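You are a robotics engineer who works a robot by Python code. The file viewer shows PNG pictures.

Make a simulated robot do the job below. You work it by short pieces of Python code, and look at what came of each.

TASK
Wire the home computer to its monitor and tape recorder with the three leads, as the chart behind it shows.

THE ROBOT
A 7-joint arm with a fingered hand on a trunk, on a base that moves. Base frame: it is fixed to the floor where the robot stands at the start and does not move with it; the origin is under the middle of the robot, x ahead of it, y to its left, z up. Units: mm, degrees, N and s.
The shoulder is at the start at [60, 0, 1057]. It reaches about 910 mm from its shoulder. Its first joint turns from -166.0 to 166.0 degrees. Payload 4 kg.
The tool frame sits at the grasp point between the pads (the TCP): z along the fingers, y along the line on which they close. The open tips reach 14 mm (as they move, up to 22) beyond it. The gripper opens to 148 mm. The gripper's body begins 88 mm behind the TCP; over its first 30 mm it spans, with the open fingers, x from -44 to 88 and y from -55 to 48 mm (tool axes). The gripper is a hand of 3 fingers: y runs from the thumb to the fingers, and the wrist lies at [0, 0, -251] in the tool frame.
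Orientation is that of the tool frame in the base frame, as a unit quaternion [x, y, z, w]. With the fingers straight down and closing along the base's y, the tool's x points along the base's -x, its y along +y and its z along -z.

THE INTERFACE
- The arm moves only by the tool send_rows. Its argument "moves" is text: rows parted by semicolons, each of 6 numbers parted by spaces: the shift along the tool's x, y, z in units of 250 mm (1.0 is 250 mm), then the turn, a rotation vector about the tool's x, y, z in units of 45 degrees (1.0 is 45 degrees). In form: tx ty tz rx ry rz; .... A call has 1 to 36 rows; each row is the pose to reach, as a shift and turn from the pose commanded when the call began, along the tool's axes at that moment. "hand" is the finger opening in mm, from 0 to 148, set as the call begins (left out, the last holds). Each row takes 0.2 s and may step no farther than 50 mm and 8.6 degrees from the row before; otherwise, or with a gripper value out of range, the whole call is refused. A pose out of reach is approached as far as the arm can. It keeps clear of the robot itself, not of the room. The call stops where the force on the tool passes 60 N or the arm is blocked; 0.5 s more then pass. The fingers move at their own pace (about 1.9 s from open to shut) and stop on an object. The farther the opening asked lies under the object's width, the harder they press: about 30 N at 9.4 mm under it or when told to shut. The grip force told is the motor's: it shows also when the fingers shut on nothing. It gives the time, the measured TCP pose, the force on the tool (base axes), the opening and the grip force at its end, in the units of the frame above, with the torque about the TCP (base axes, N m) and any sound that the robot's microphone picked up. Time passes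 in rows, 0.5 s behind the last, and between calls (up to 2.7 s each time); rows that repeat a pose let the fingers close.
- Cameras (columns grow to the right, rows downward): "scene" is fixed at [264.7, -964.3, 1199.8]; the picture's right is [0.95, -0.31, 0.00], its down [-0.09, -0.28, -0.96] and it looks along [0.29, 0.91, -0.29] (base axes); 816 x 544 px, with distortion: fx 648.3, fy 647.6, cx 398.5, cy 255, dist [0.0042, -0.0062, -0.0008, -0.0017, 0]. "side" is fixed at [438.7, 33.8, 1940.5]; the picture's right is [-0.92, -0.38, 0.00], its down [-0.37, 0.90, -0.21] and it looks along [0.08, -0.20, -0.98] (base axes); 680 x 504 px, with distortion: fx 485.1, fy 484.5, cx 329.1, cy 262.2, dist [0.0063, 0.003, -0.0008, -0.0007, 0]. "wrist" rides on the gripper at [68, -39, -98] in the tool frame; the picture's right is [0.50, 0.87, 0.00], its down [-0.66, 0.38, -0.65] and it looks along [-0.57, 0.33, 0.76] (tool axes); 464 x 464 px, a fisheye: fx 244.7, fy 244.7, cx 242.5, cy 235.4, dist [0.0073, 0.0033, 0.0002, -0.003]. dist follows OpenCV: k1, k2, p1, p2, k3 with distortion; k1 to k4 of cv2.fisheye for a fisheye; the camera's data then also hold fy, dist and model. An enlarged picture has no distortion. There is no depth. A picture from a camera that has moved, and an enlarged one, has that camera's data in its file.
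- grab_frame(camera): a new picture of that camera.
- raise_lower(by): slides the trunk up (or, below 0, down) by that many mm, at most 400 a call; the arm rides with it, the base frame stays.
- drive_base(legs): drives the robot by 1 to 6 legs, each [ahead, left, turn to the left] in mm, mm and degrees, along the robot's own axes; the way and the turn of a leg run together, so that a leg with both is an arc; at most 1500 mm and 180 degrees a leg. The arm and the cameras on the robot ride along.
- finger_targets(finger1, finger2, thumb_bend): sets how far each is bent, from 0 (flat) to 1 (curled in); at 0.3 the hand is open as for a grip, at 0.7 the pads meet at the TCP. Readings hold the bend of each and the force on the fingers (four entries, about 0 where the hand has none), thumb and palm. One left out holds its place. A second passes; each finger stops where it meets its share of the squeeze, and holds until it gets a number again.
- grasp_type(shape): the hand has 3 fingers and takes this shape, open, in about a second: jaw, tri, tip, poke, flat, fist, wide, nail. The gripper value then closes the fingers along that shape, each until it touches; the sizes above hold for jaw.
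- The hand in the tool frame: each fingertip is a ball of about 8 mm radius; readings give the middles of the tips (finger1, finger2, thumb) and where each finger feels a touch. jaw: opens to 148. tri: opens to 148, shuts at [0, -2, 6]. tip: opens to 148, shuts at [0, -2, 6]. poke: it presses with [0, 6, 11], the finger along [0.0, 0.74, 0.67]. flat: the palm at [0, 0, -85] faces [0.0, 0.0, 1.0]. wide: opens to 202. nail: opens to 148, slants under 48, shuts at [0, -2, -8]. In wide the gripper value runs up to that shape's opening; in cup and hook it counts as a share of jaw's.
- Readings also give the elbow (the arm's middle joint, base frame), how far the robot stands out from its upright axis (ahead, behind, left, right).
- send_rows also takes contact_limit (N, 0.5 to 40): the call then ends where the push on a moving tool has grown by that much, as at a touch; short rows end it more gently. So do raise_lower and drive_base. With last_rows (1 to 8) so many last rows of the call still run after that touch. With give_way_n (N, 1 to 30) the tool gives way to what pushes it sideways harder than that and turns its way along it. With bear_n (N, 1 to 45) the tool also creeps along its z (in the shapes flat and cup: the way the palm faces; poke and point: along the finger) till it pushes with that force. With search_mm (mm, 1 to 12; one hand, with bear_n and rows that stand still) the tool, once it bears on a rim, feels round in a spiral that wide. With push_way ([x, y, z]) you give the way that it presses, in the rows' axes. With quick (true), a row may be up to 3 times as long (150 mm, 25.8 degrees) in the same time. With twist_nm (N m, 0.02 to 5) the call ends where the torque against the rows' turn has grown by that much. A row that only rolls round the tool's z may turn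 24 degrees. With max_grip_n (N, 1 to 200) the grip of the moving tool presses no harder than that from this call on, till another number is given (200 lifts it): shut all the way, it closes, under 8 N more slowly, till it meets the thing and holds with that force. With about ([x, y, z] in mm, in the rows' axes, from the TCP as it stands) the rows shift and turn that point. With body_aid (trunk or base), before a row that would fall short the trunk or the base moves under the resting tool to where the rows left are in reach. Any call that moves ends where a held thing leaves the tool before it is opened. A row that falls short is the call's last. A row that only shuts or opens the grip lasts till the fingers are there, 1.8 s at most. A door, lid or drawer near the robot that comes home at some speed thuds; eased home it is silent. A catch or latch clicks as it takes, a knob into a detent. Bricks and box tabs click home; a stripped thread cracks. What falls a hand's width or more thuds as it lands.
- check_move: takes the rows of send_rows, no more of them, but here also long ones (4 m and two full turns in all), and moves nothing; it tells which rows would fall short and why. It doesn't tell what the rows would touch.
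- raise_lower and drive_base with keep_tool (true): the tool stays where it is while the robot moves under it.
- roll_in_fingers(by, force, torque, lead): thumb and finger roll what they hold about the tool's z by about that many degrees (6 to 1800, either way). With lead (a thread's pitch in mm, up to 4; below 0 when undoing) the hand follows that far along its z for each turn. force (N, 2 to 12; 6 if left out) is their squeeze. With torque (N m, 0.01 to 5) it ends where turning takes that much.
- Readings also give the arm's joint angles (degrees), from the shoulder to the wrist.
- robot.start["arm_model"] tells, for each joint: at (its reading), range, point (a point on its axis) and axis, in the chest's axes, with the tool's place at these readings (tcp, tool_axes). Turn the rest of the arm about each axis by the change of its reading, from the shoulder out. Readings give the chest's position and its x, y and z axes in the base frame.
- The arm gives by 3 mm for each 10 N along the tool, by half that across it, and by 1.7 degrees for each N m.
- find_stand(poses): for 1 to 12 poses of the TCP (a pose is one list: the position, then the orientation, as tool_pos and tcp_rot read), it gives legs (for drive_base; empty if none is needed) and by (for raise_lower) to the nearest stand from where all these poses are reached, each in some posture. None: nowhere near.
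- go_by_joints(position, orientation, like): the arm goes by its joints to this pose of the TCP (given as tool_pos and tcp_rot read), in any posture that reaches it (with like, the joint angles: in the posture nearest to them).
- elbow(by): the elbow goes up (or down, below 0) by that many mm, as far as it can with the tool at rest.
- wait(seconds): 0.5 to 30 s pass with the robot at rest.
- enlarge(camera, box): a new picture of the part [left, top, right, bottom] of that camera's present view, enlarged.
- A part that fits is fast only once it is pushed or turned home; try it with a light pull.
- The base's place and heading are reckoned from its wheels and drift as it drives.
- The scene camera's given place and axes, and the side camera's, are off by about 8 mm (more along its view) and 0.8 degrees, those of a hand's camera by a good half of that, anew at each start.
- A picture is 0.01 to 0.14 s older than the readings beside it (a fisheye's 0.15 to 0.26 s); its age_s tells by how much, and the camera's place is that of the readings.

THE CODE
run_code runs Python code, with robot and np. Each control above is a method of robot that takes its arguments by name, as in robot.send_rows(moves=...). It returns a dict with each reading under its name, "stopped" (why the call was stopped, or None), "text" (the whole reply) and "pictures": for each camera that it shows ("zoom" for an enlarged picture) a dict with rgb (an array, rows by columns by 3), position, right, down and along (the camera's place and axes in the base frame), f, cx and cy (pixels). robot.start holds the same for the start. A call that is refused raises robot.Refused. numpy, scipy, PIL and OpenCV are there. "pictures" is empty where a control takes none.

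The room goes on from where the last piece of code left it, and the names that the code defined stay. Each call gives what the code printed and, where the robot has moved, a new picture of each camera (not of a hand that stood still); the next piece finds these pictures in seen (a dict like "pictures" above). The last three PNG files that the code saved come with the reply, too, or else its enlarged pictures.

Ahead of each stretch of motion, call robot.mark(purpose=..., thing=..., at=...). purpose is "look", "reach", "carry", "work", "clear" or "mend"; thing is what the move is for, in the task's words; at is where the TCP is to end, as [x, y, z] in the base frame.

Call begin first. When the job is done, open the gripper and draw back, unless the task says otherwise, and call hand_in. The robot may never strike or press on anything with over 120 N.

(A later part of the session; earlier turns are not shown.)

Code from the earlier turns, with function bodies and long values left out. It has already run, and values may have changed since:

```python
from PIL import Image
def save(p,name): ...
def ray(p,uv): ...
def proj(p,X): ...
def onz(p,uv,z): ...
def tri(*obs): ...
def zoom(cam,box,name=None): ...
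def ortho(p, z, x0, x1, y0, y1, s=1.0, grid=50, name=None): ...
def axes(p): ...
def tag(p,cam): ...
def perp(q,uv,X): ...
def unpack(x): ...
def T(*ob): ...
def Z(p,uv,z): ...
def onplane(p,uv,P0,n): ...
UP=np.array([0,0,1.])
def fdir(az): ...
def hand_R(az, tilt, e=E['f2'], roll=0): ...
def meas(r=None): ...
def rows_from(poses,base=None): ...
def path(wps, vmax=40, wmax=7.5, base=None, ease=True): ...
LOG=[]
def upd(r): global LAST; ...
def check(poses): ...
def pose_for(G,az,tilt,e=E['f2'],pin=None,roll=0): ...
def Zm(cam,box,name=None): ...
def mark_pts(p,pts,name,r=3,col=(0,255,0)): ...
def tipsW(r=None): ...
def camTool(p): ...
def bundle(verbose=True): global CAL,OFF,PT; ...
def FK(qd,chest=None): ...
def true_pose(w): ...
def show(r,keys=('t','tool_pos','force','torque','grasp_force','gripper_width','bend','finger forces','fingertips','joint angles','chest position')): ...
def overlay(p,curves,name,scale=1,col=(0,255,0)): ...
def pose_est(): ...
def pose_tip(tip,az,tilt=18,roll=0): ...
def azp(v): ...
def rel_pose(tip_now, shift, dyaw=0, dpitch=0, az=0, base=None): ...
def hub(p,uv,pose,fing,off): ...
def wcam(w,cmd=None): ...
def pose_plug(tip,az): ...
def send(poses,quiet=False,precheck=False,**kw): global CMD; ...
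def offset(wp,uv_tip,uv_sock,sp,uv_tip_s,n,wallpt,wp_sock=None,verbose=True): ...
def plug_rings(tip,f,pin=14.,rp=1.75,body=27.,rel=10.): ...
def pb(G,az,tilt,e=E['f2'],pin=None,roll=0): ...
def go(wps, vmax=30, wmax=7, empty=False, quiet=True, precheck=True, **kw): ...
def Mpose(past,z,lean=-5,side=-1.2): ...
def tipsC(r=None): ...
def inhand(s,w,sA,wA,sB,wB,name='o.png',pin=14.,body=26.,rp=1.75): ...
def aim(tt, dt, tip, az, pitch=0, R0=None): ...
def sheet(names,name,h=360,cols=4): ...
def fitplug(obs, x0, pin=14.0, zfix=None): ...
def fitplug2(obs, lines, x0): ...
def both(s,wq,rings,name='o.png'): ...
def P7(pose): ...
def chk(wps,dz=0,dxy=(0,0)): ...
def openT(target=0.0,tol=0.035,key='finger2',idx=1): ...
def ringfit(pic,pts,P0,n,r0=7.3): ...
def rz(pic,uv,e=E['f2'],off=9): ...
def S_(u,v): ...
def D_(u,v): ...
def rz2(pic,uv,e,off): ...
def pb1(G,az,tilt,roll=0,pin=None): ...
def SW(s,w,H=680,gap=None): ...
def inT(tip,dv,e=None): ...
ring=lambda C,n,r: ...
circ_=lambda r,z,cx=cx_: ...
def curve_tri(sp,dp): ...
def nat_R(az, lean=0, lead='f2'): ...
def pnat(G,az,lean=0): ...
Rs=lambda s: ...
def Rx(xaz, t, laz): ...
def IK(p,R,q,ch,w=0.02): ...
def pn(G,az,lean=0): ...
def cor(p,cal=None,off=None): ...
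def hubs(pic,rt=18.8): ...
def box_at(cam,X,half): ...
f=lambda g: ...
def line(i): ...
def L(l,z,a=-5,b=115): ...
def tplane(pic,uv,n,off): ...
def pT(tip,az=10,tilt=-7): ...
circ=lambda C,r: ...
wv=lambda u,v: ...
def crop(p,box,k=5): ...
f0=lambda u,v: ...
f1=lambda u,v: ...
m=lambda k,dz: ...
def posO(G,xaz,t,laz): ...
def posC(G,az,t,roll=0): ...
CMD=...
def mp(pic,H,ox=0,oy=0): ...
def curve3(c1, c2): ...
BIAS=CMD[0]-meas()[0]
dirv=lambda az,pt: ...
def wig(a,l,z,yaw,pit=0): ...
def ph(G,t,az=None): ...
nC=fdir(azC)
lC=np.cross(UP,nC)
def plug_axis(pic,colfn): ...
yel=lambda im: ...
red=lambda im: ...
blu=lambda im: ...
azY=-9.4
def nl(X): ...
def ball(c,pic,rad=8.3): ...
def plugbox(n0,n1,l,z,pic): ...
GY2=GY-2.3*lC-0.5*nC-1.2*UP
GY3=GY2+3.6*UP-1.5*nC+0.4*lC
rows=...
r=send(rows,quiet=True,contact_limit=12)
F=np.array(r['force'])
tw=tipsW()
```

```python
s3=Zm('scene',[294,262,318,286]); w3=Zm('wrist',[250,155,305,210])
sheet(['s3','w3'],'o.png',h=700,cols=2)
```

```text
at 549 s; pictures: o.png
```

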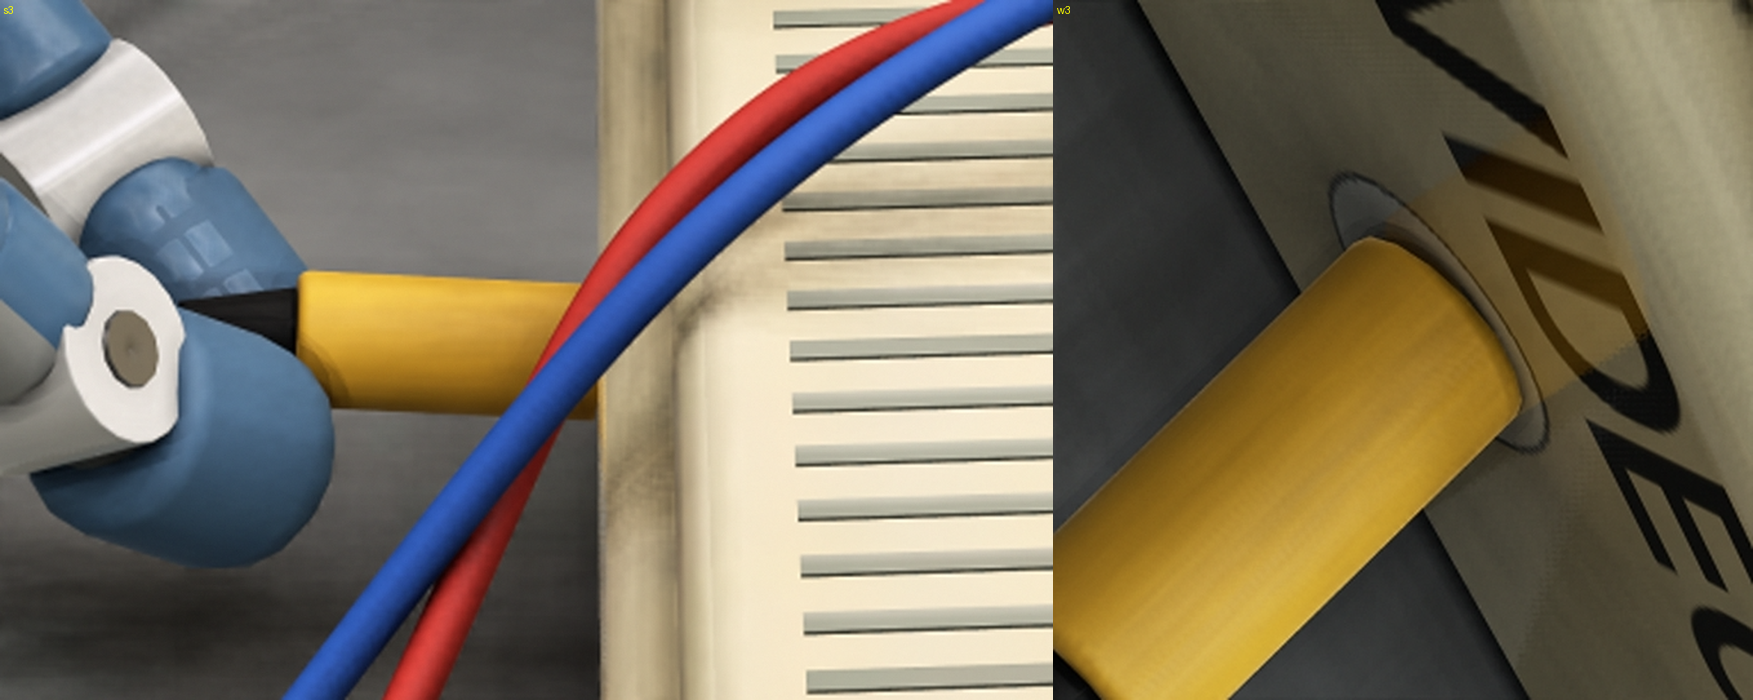

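View /workdir/runs/start0/o.png

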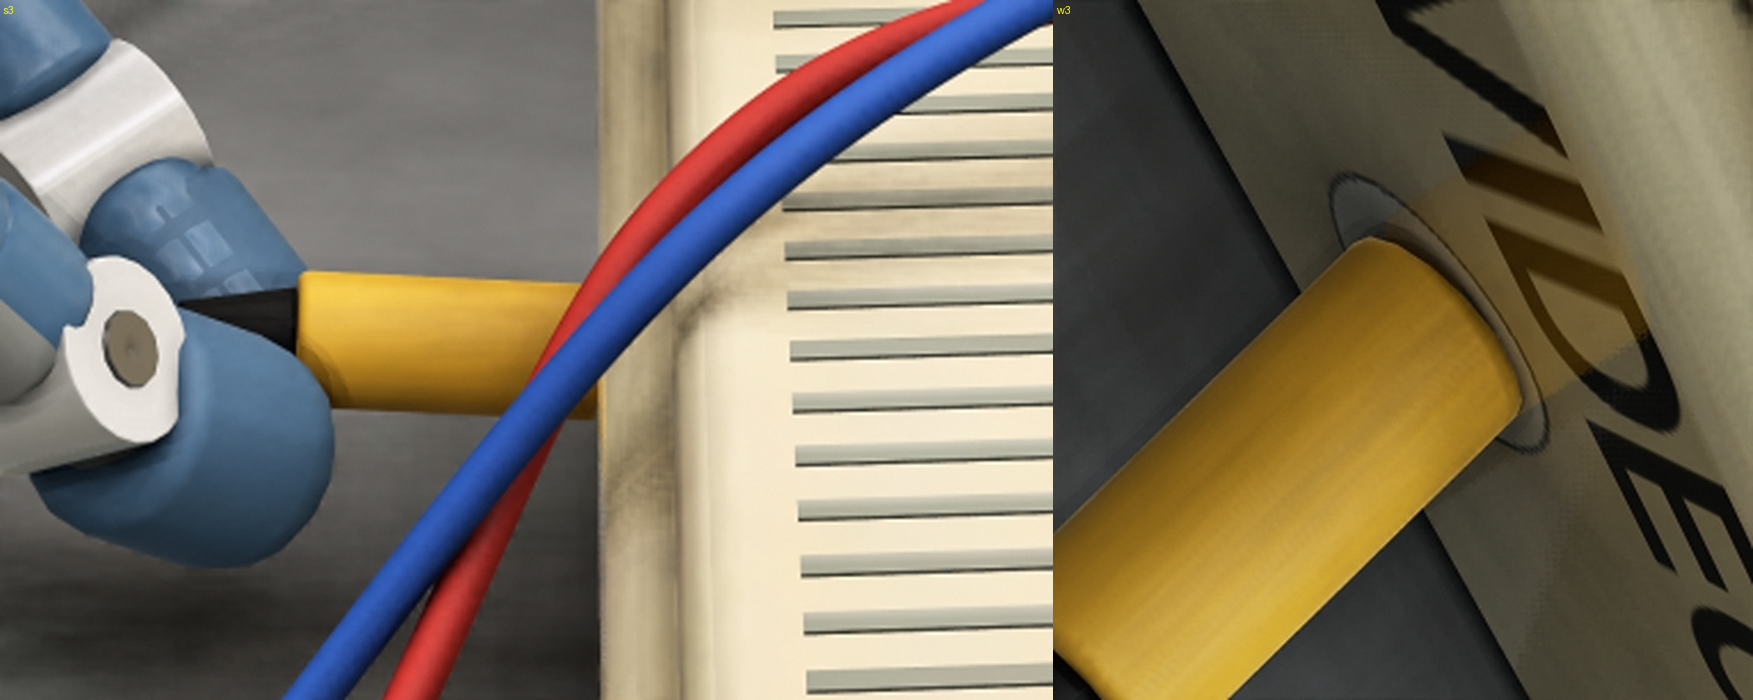

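```python
rows=[ph(GY3+a*nC+z*UP+l*lC,22.0+t,azY) for a,z,l,t in [(6.8,-1.6,0.9,2.5),(7.2,-2.7,1.8,2.6),(7.6,-3.6,2.6,2.7)]]
r=send(rows,quiet=True,contact_limit=12); line(len(LOG)-1)
F=np.array(r['force']); print('nlz',F@nC,F@lC,F[2]); tw=tipsW(); print(nl((tw[1]+tw[2])/2),nl(tw[0]))
s3=Zm('scene',[294,262,318,286]); w3=Zm('wrist',[235,150,305,220]); d2=Zm('side',[296,342,331,377])
sheet(['s3','w3','d2'],'o.png',h=560,cols=3)
```

```text
322 550.2 p [403.6  61.2 849.3] az -126.9 tilt -12.4 F [-6.6, -0.2, 6.5] b [0.17, 0.68, 0.7] ff [6.8, 3.3, 0.1, 0.1, 3.3, 0.0] tips [[489.9, 46.3, 892.6], [400.6, 55.0, 838.3], [402.9, 70.4, 839.1]] fingers  
nlz -6.47125865282188 -1.312559121821927 6.5
[385.4 129.7 838.7] [475.1 128.5 892.6]
at 550 s; pictures: scene, wrist, side
```

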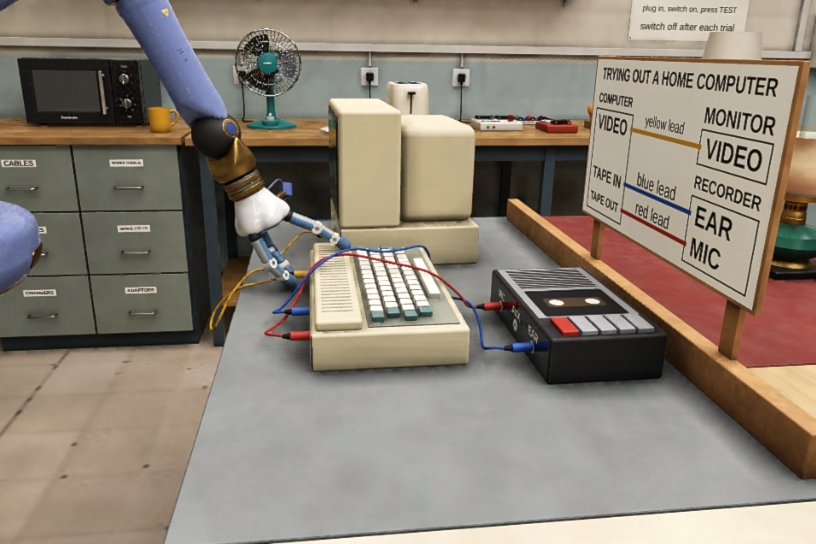

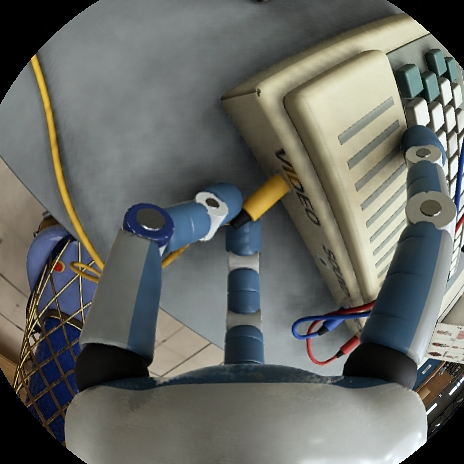

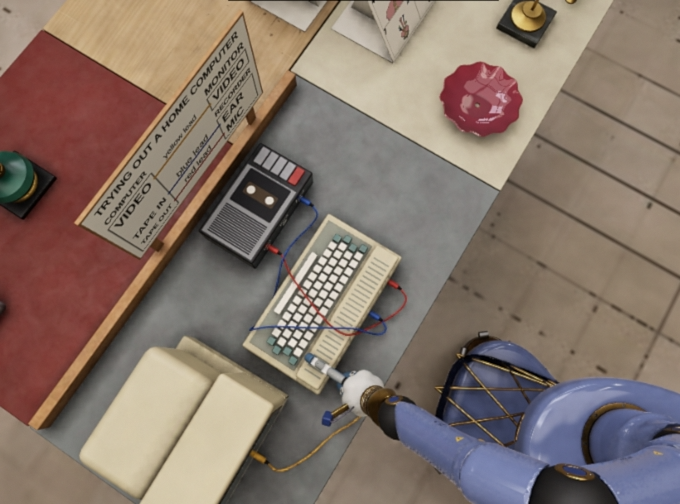

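View /workdir/runs/start0/o.png

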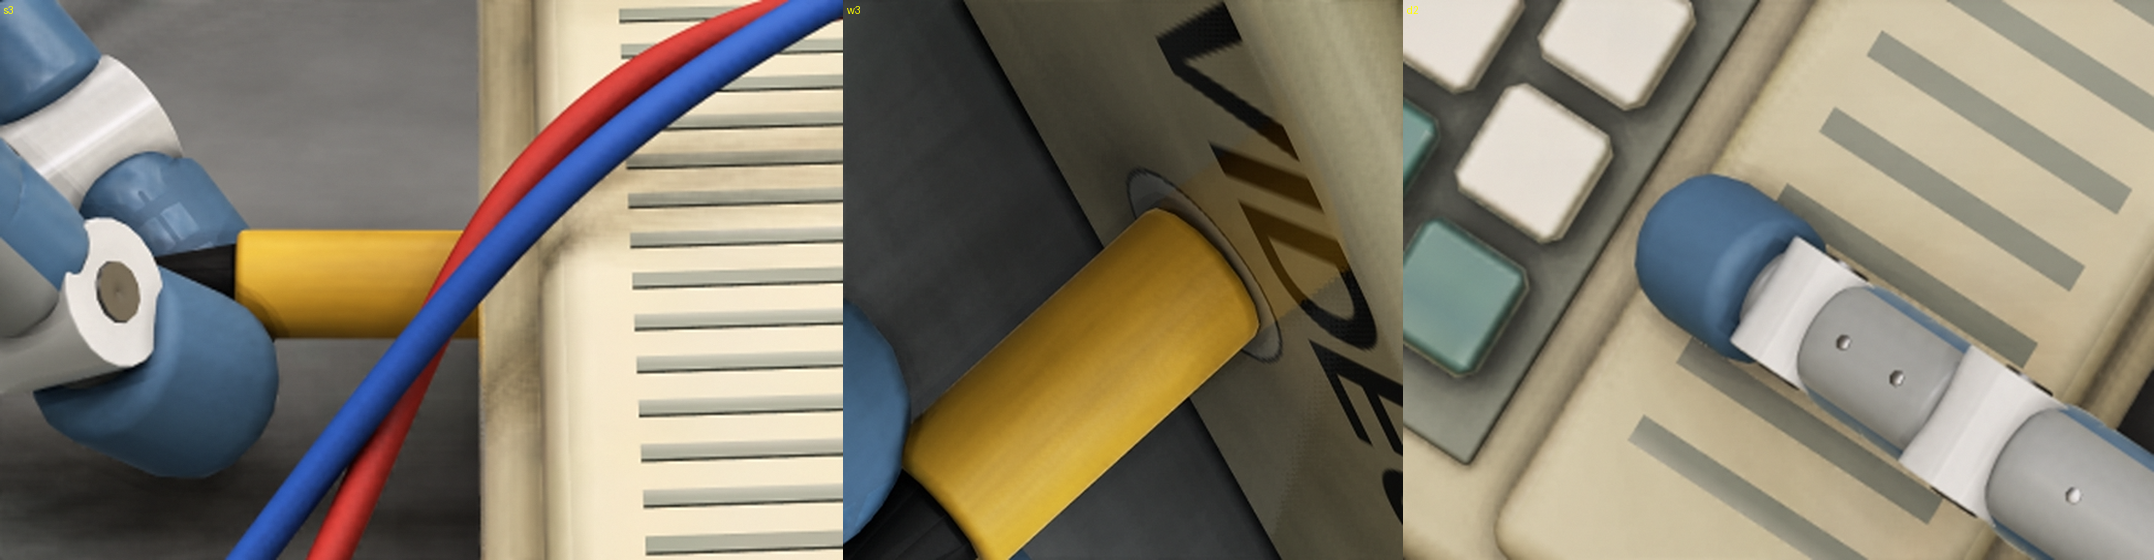

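```python
Gr=GY3+3.6*nC-3.0*UP+2.4*lC
robot.mark(purpose="clear",thing="yellow plug in VIDEO",at=[float(x) for x in ph(Gr,24.2,azY)[0]-BIAS])
r=send([ph(GY3+5.6*nC-3.4*UP+2.6*lC,24.5,azY),ph(Gr,24.2,azY)],quiet=True); line(len(LOG)-1)
r=upd(robot.finger_targets(finger2=0.60,thumb_bend=0.60)); line(len(LOG)-1)
s3=Zm('scene',[294,262,318,286]); w3=Zm('wrist',[215,150,315,250]); d2=Zm('side',[296,342,331,377])
sheet(['s3','w3','Wred'],'o.png',h=620,cols=3)
```

```text
323 551.1 p [402.3  62.2 847.8] az -126.9 tilt -12.4 F [-0.9, -0.5, 2.9] b [0.17, 0.69, 0.69] ff [7.2, 2.1, 0.0, 0.1, 3.1, 0.0] tips [[488.6, 47.3, 891.1], [399.6, 53.3, 841.8], [401.9, 69.5, 841.8]] fingers  
324 552.1 p [401.3  62.9 846.3] az -127.0 tilt -12.1 F [-0.8, -0.1, 3.3] b [0.14, 0.6, 0.6] ff [2.3, 0.0, 0.0, 0.1, 0.0, 0.1] tips [[489.1, 46.8, 891.9], [388.0, 40.6, 836.3], [395.8, 84.7, 837.0]] fingers
at 552 s; pictures: scene, wrist, side
```

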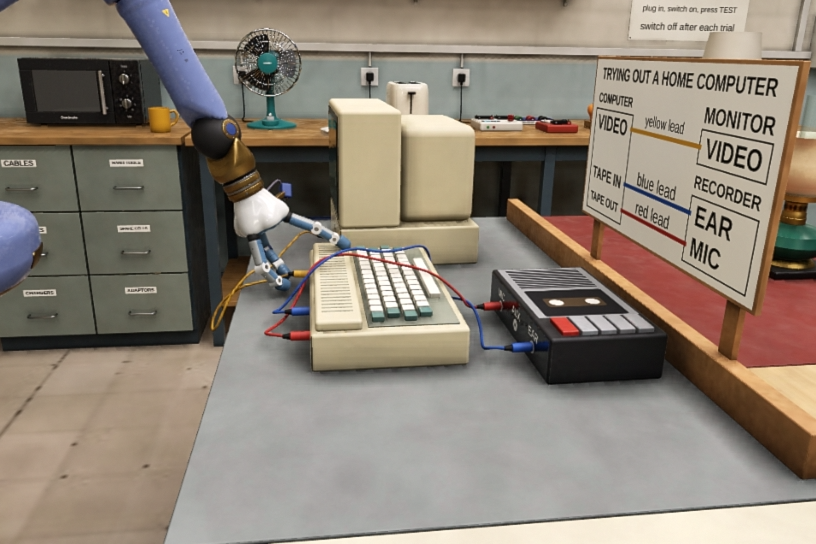

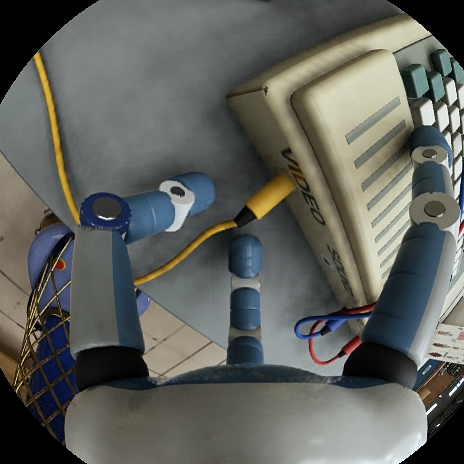

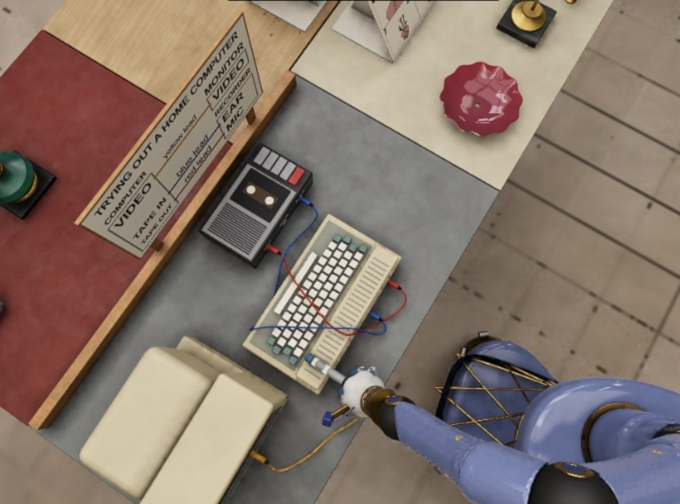

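View /workdir/runs/start0/o.png

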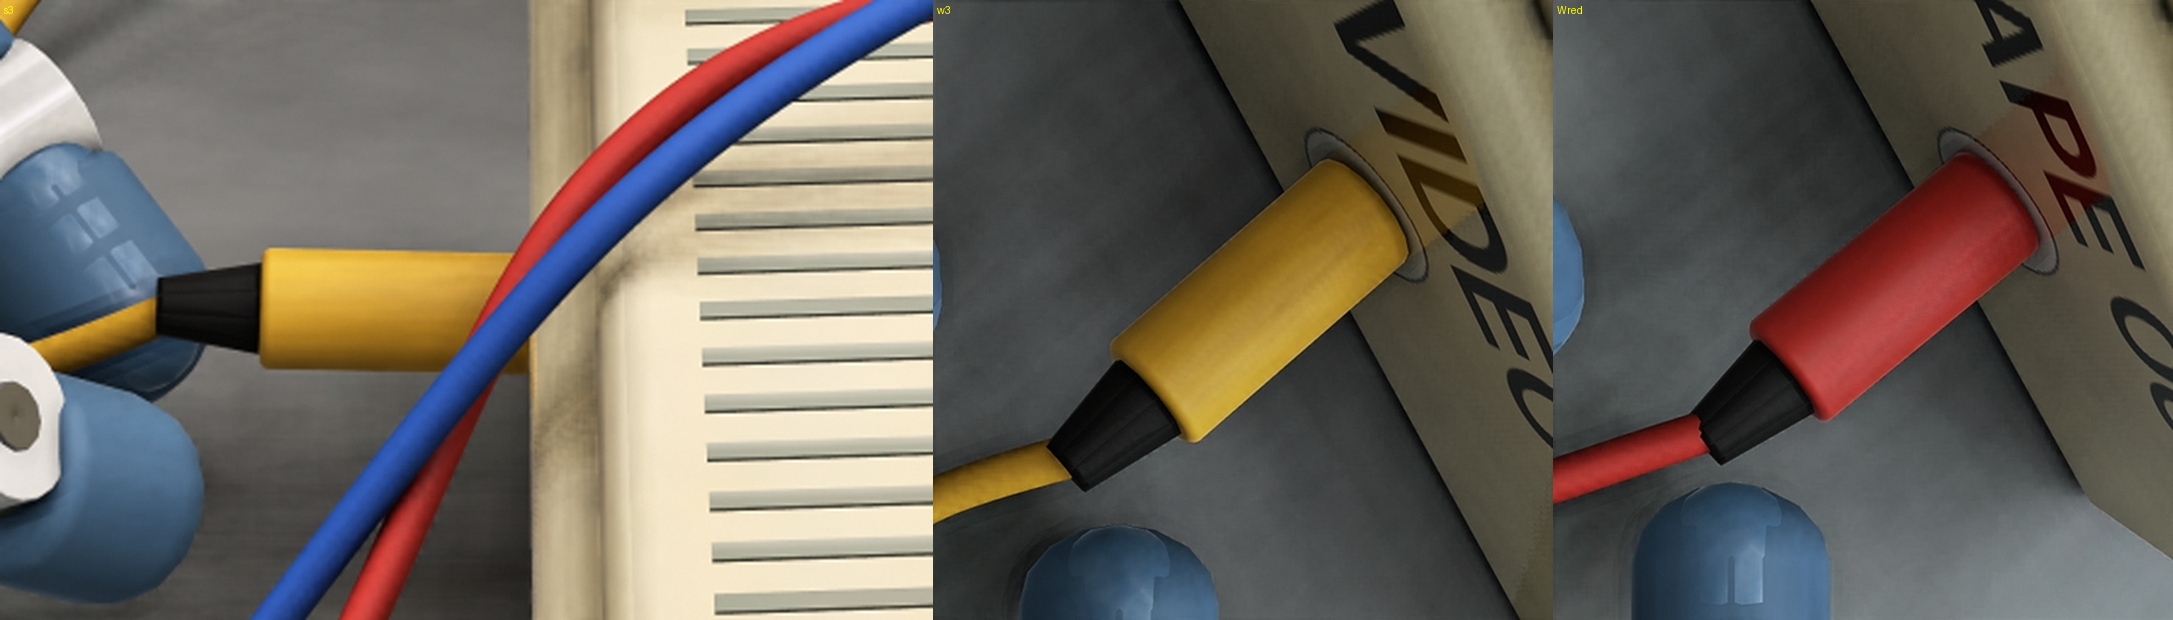

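```python
Gend=Gr-75*nC+185*UP-10*lC
robot.mark(purpose="clear",thing="the wired computer",at=[float(x) for x in ph(Gend,20,azY)[0]-BIAS])
wps=[ph(Gr+1*nC+12*UP,27,azY),ph(Gr+2*nC+45*UP,27.5,azY),ph(Gr-8*nC+95*UP,26,azY),ph(Gr-40*nC+150*UP-5*lC,23,azY),ph(Gend,20,azY)]
pa=path(wps,vmax=28,wmax=6)
print(len(pa),robot.check_move(moves=rows_from(pa))['text'])
k=[i for i,(p_,R_) in enumerate(pa) if p_[2]-CMD[0][2]>80][0]+1
r=send(pa[:k],quiet=True); line(len(LOG)-1)
if not r.get('stopped'):
    r=send(pa[k:]+[pa[-1]]*2,quiet=True,hand=148); line(len(LOG)-1)
y0=Zm('side',[328,366,348,384]); b1=Zm('side',[364,306,384,324]); r5=Zm('side',[384,274,404,292])
y2=Zm('side',[248,448,272,468]); m1=Zm('side',[262,240,282,258]); e1_=Zm('side',[294,192,314,210])
sheet(['y0','b1','r5','y2','m1','e1_'],'o.png',h=480,cols=3)
```

```text
10 every row is in reach
fingertips at the last pose, as now bent (base frame): [[418.0, 49.0, 1070.0], [312.0, 43.0, 1023.0], [320.0, 88.0, 1023.0]]
325 553.4 p [395.1  65.2 930.4] az -126.5 tilt -12.8 F [-0.1, 0.9, 0.3] b [0.16, 0.6, 0.6] ff [0.1, 0.0, 0.1, 0.1, 0.1, 0.1] tips [[480.9, 49.7, 975.9], [382.2, 44.0, 918.2], [390.2, 89.2, 919.4]] fingers  
326 555.1 p [ 325.    64.9 1031. ] az -127.8 tilt -9.6 F [0.1, 0.2, 1.0] b [0.3, 0.3, 0.3] ff [0.1, 0.0, 0.0, 0.0, 0.1, 0.0] tips [[403.1, 51.6, 1053.5], [277.0, 0.2, 1012.4], [299.4, 141.2, 1009.8]] nail
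at 555 s; pictures: scene, wrist, side, o.png
```

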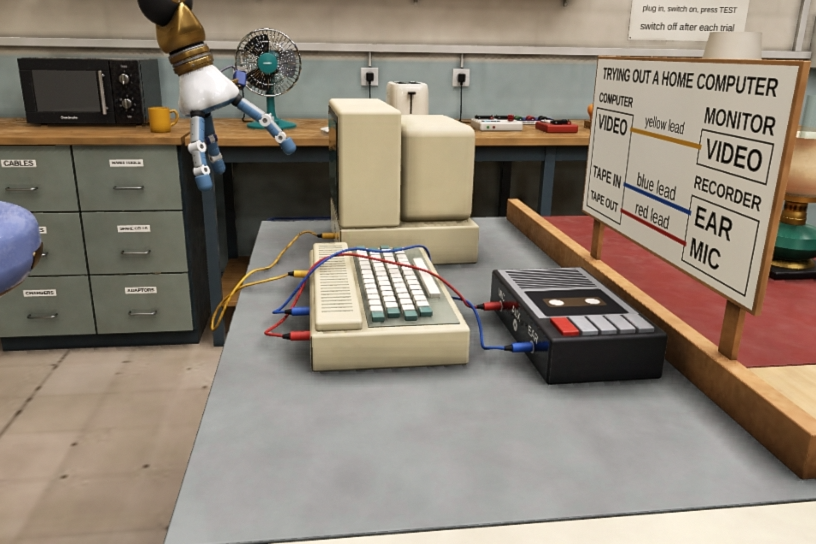

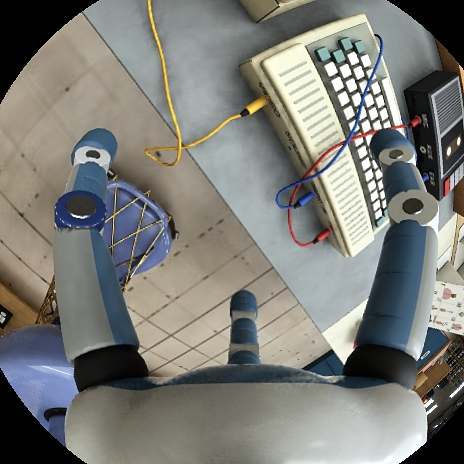

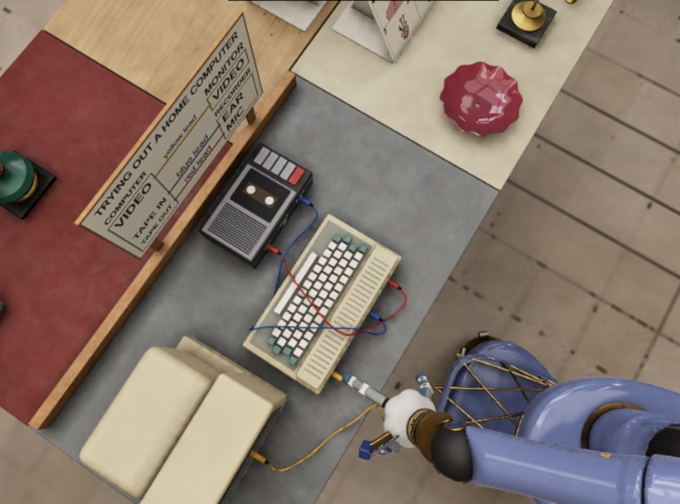

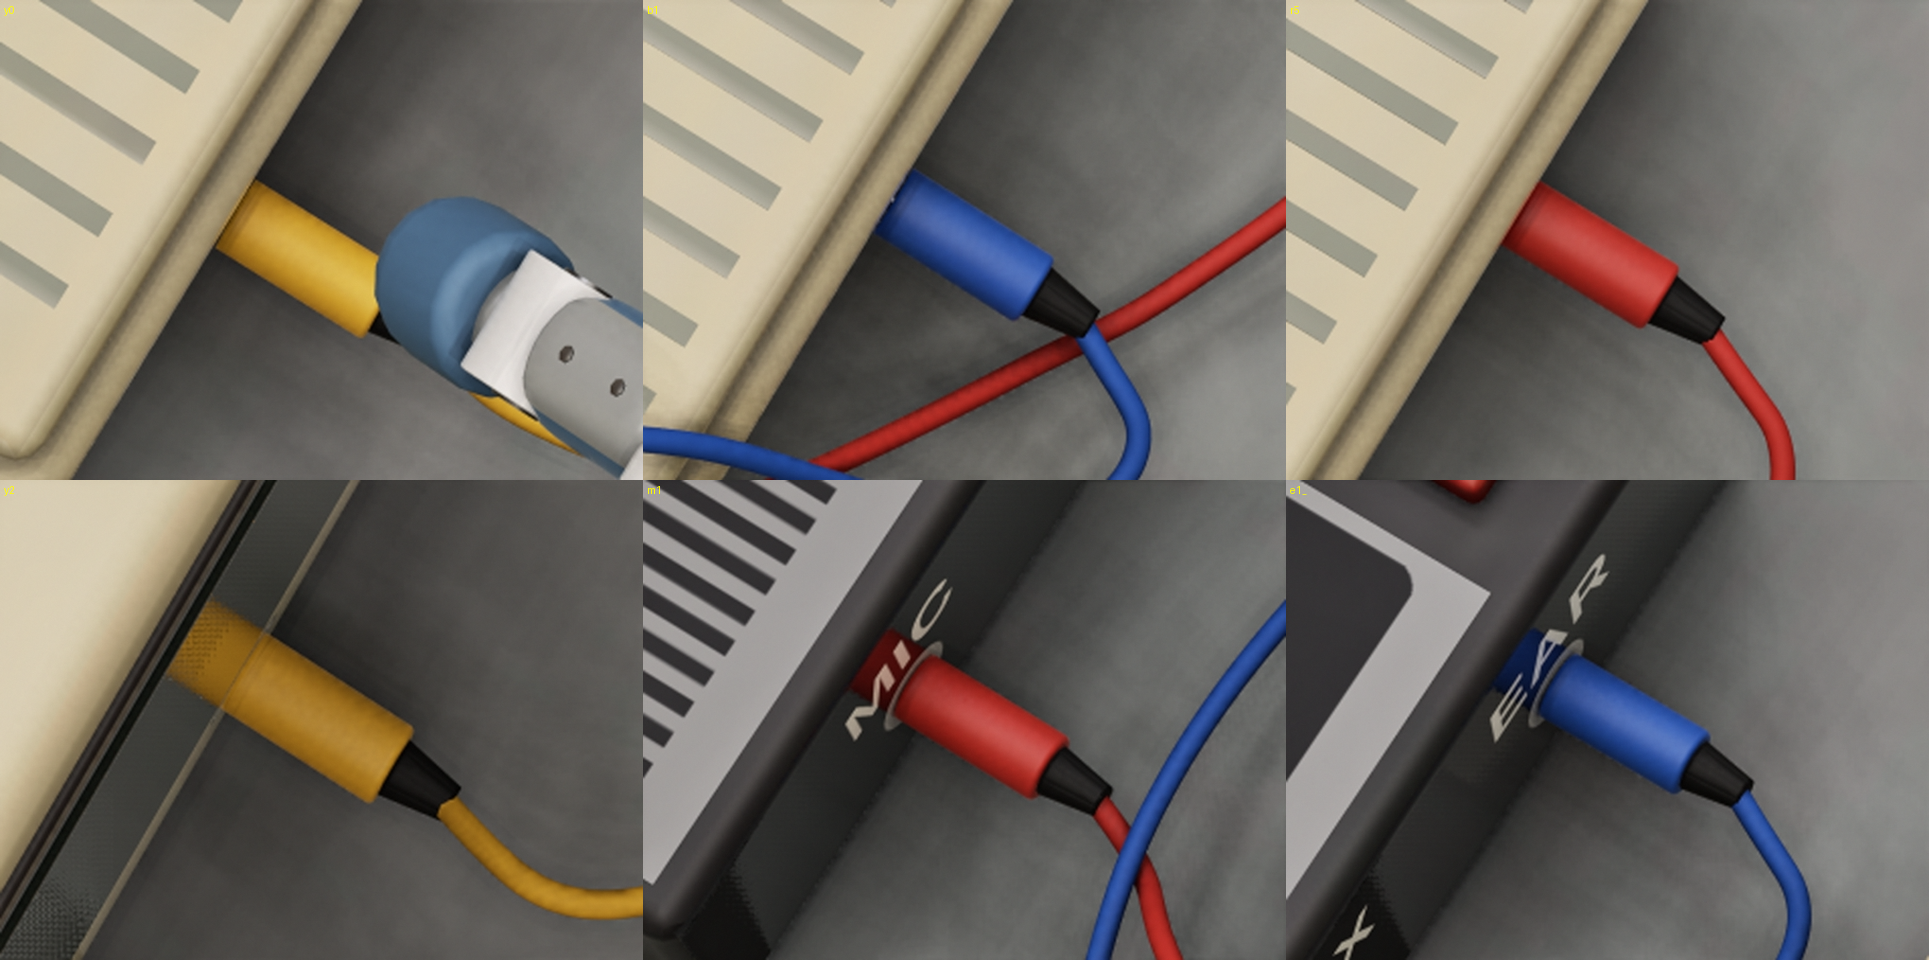

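View /workdir/runs/start0/o.png

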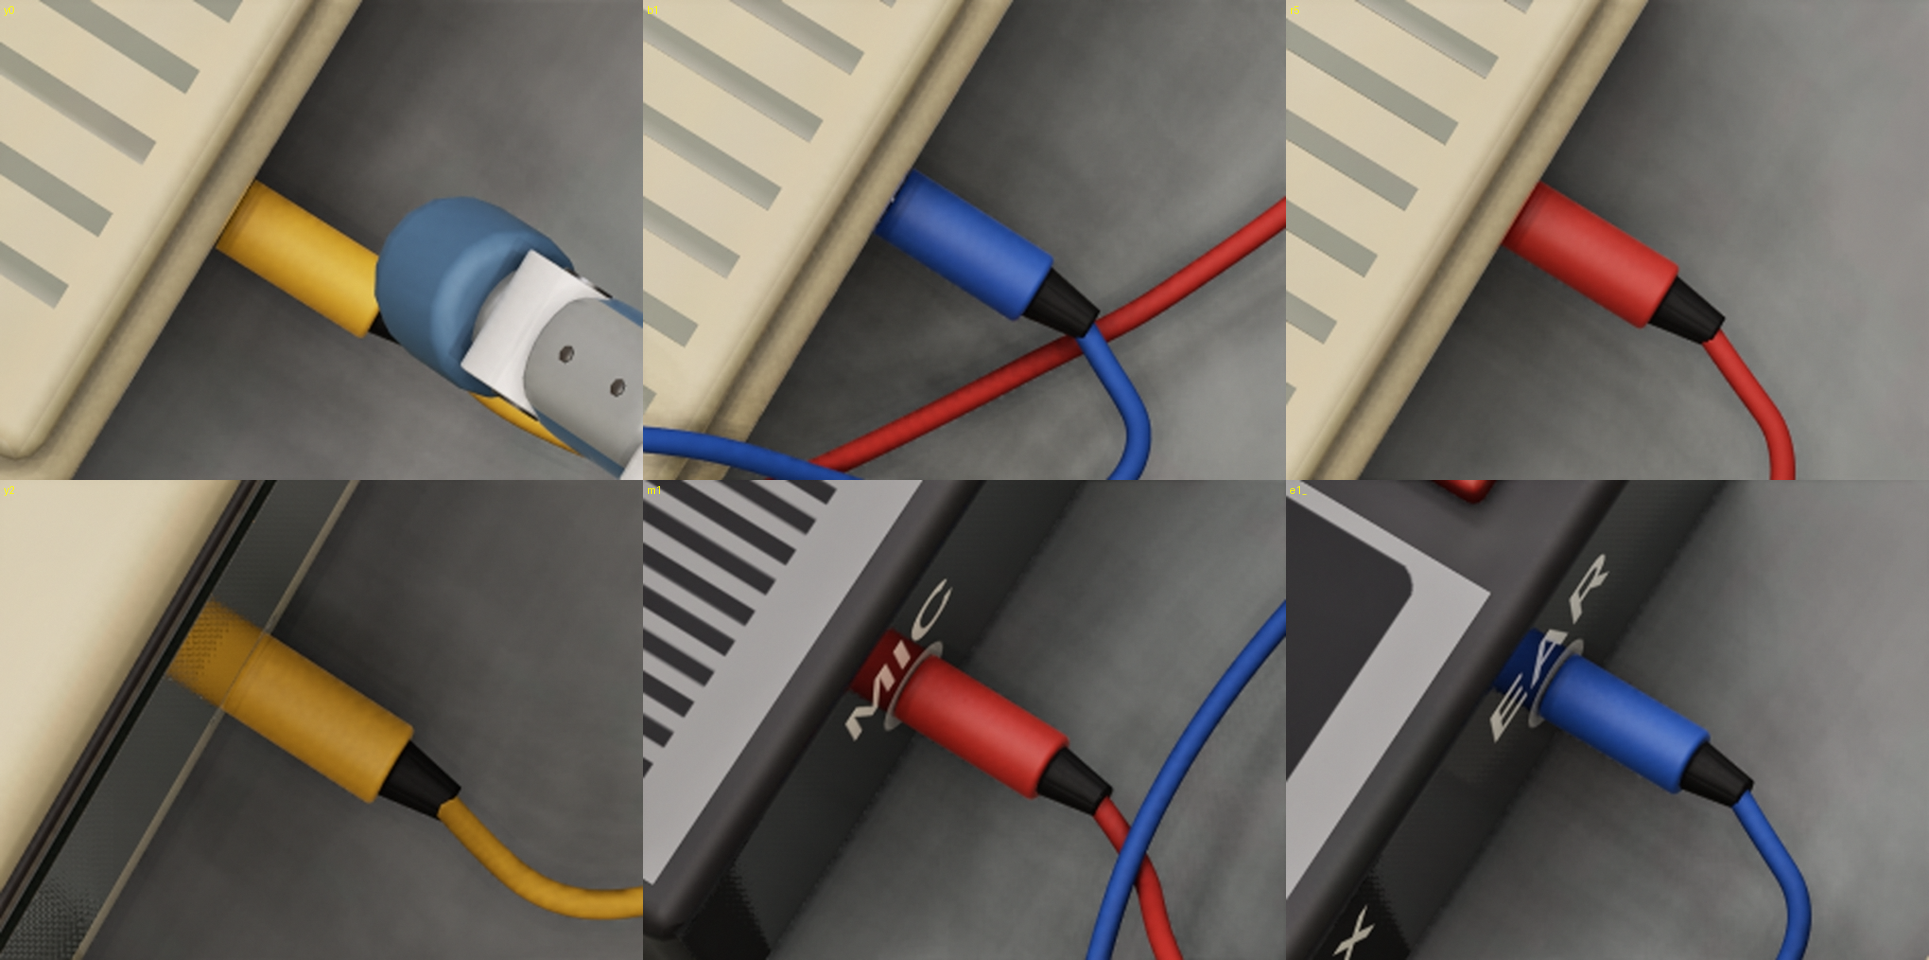

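```python
c1=Zm('scene',[570,50,816,320]); c2=Zm('scene',[470,280,570,370]); c3=Zm('scene',[305,215,355,255]); c4=Zm('wrist',[230,60,370,270])
sheet(['c1','c2','c3','c4'],'o.png',h=520,cols=2)
st=robot.start['pictures']['side']['rgb']; now=robot.grab_frame(camera='side')['pictures']['side']['rgb']
a_=Image.fromarray(np.asarray(st).astype(np.uint8)).crop((60,120,440,504)).resize((950,960),Image.LANCZOS); b_=Image.fromarray(np.asarray(now).astype(np.uint8)).crop((60,120,440,504)).resize((950,960),Image.LANCZOS)
o=Image.new('RGB',(1900,960)); o.paste(a_,(0,0)); o.paste(b_,(950,0)); o.save('cmp.png')
```

```text
at 555 s; pictures: o.png, cmp.png
```

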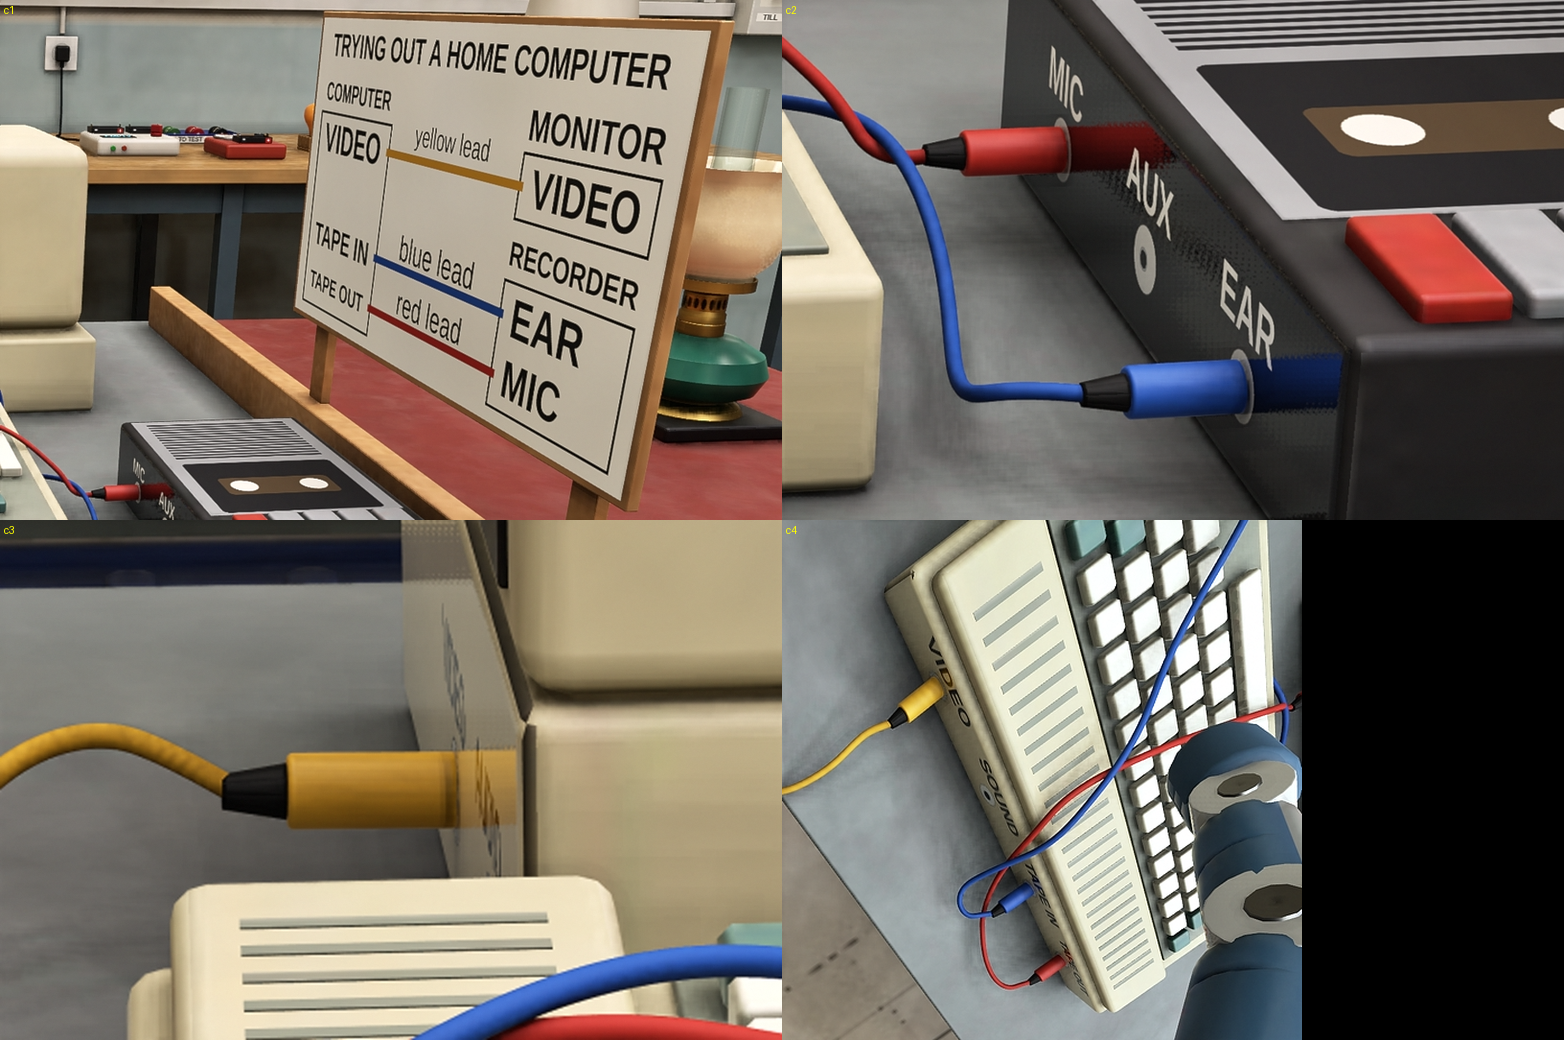

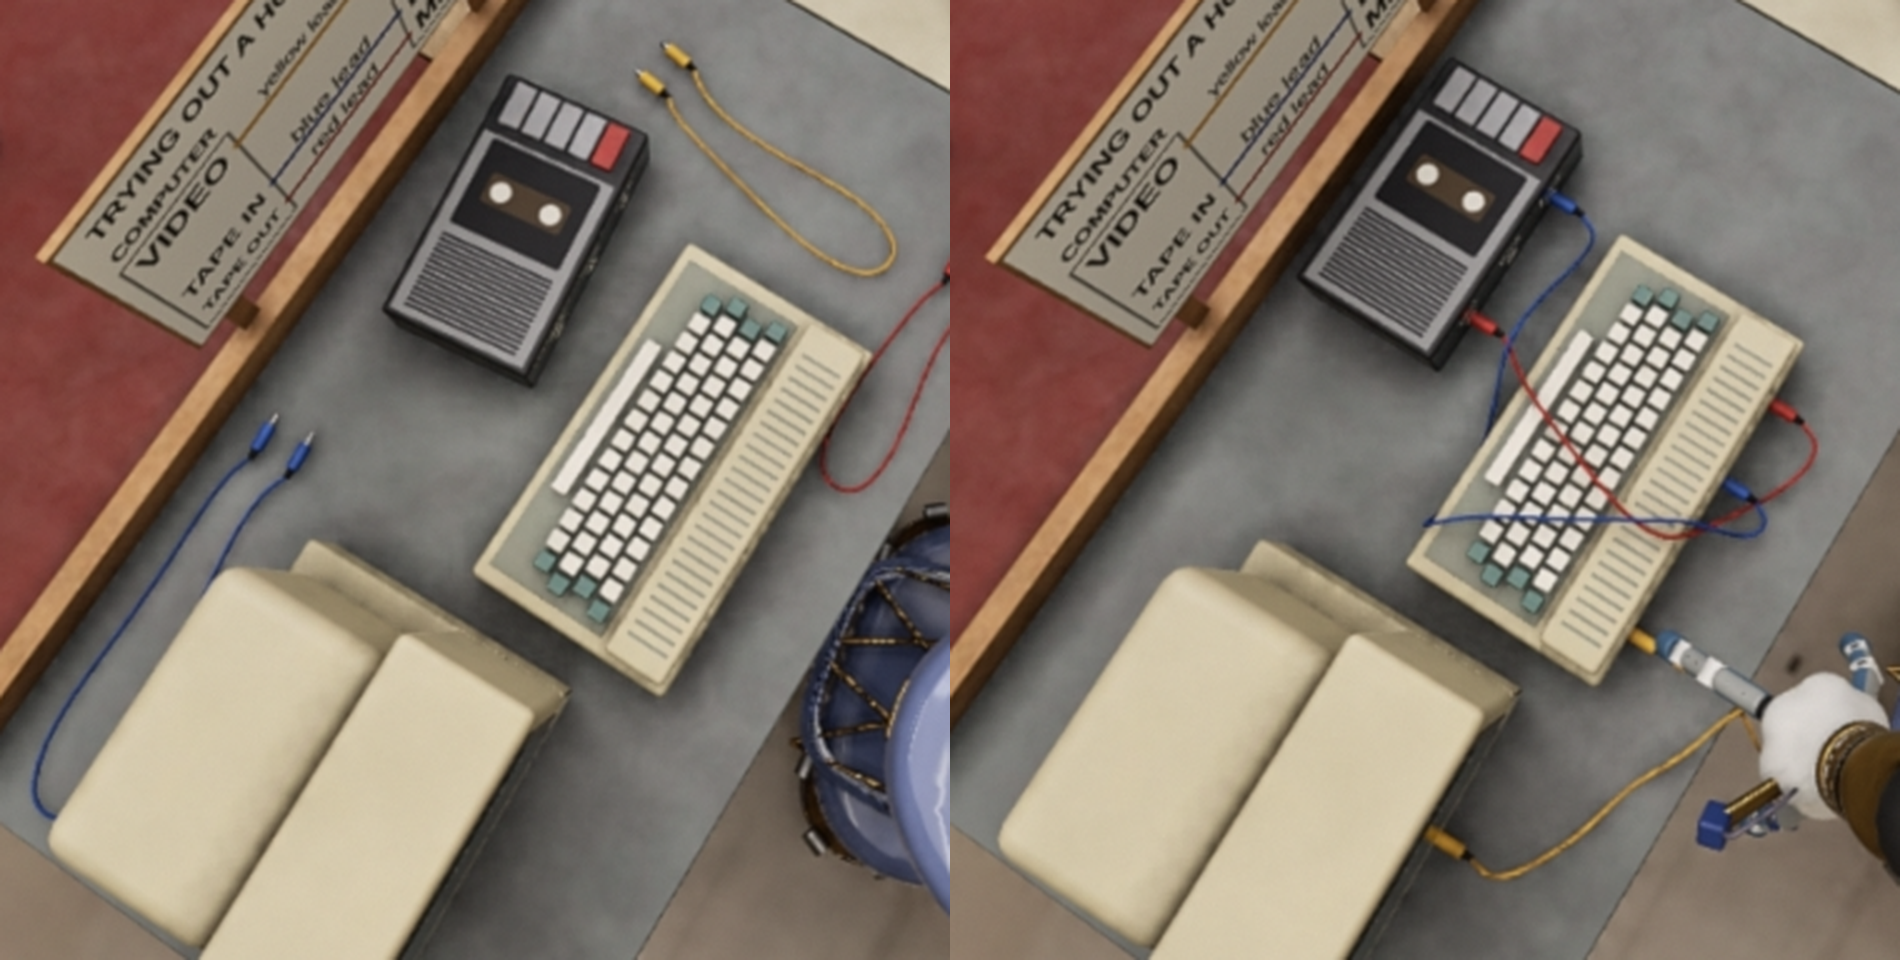

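View /workdir/runs/start0/cmp.png

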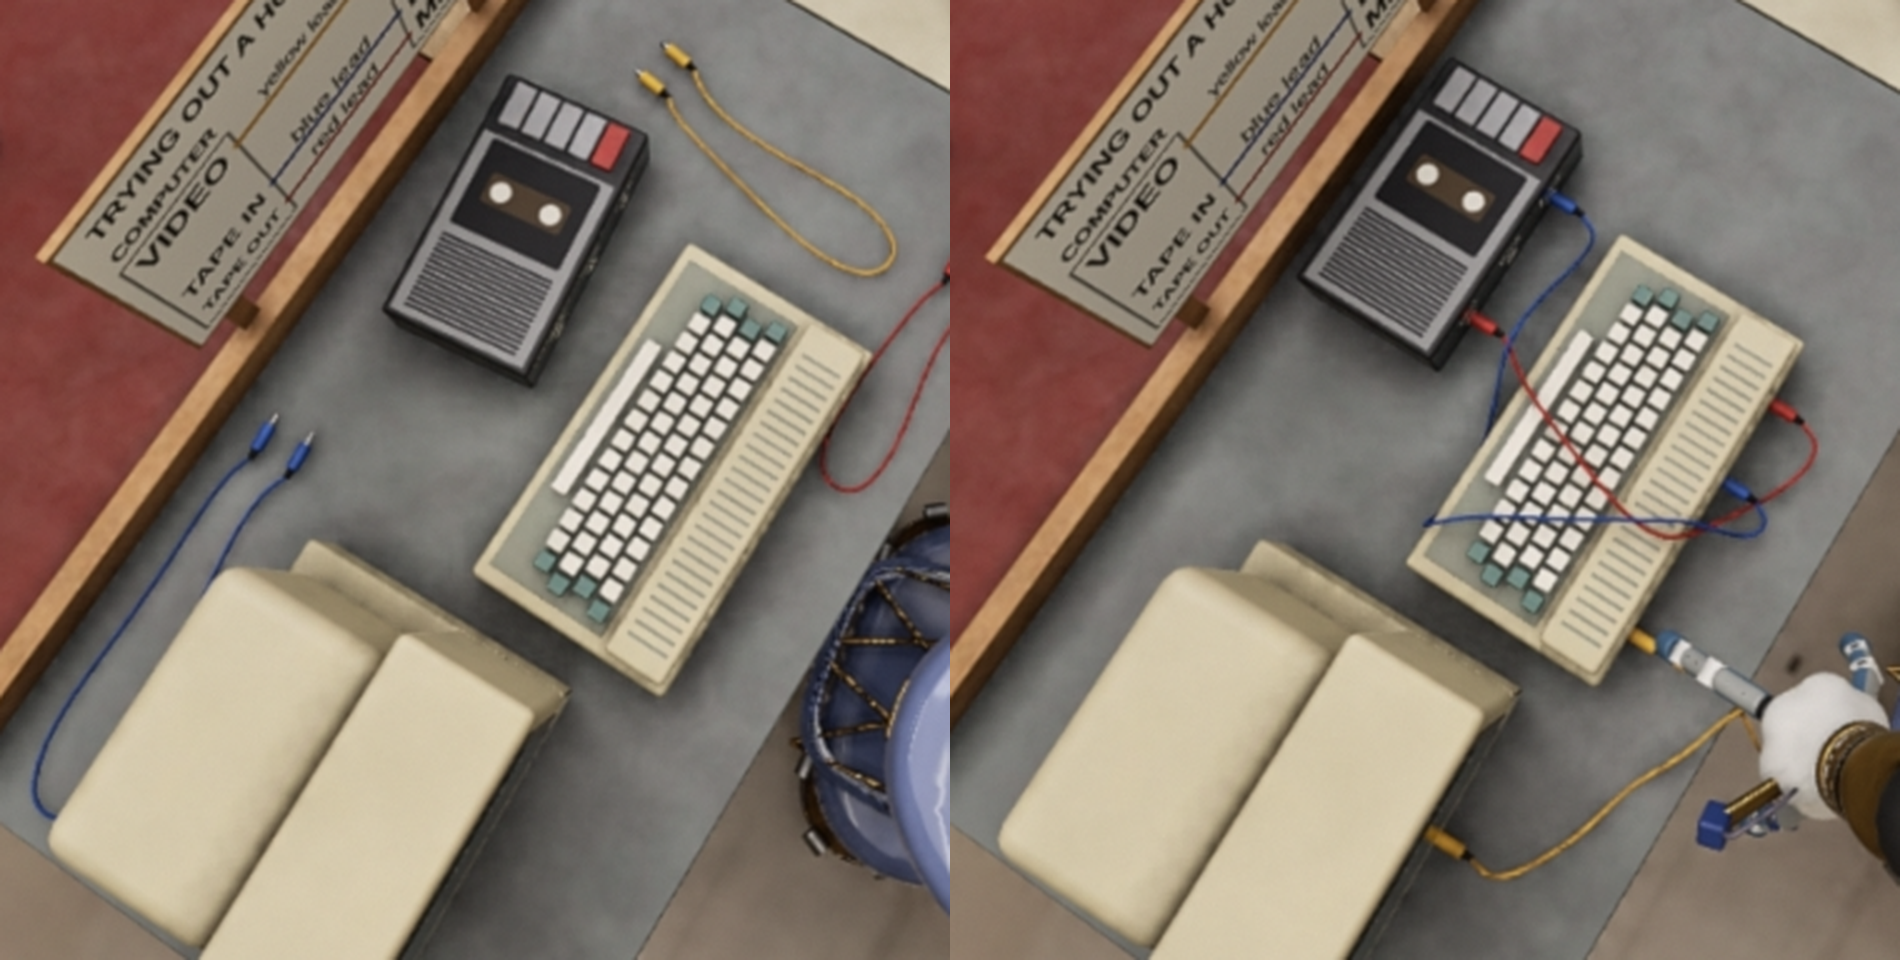

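```python
c=[]
for k,v in list(globals().items()):
    if isinstance(v,dict) and 'rgb' in v and 'position' in v:
        p_=np.array(v['position'])
        if p_[1]>200 and 330<p_[0]<560 and p_[2]<1100: c.append((k,np.round(p_),v.get('f')))
print(c)
if c: sheet([k for k,_,_ in c][:12],'o.png',h=400,cols=4)
```

```text
[('w223', array([444., 356., 951.]), 722.4), ('w224', array([468., 350., 944.]), 1239.8), ('w225', array([473., 352., 944.]), 1239.8), ('w226', array([480., 353., 946.]), 1286.9), ('w227', array([482., 351., 947.]), 1286.9), ('w228', array([479., 350., 946.]), 1286.9)]
at 555 s; pictures: o.png
```

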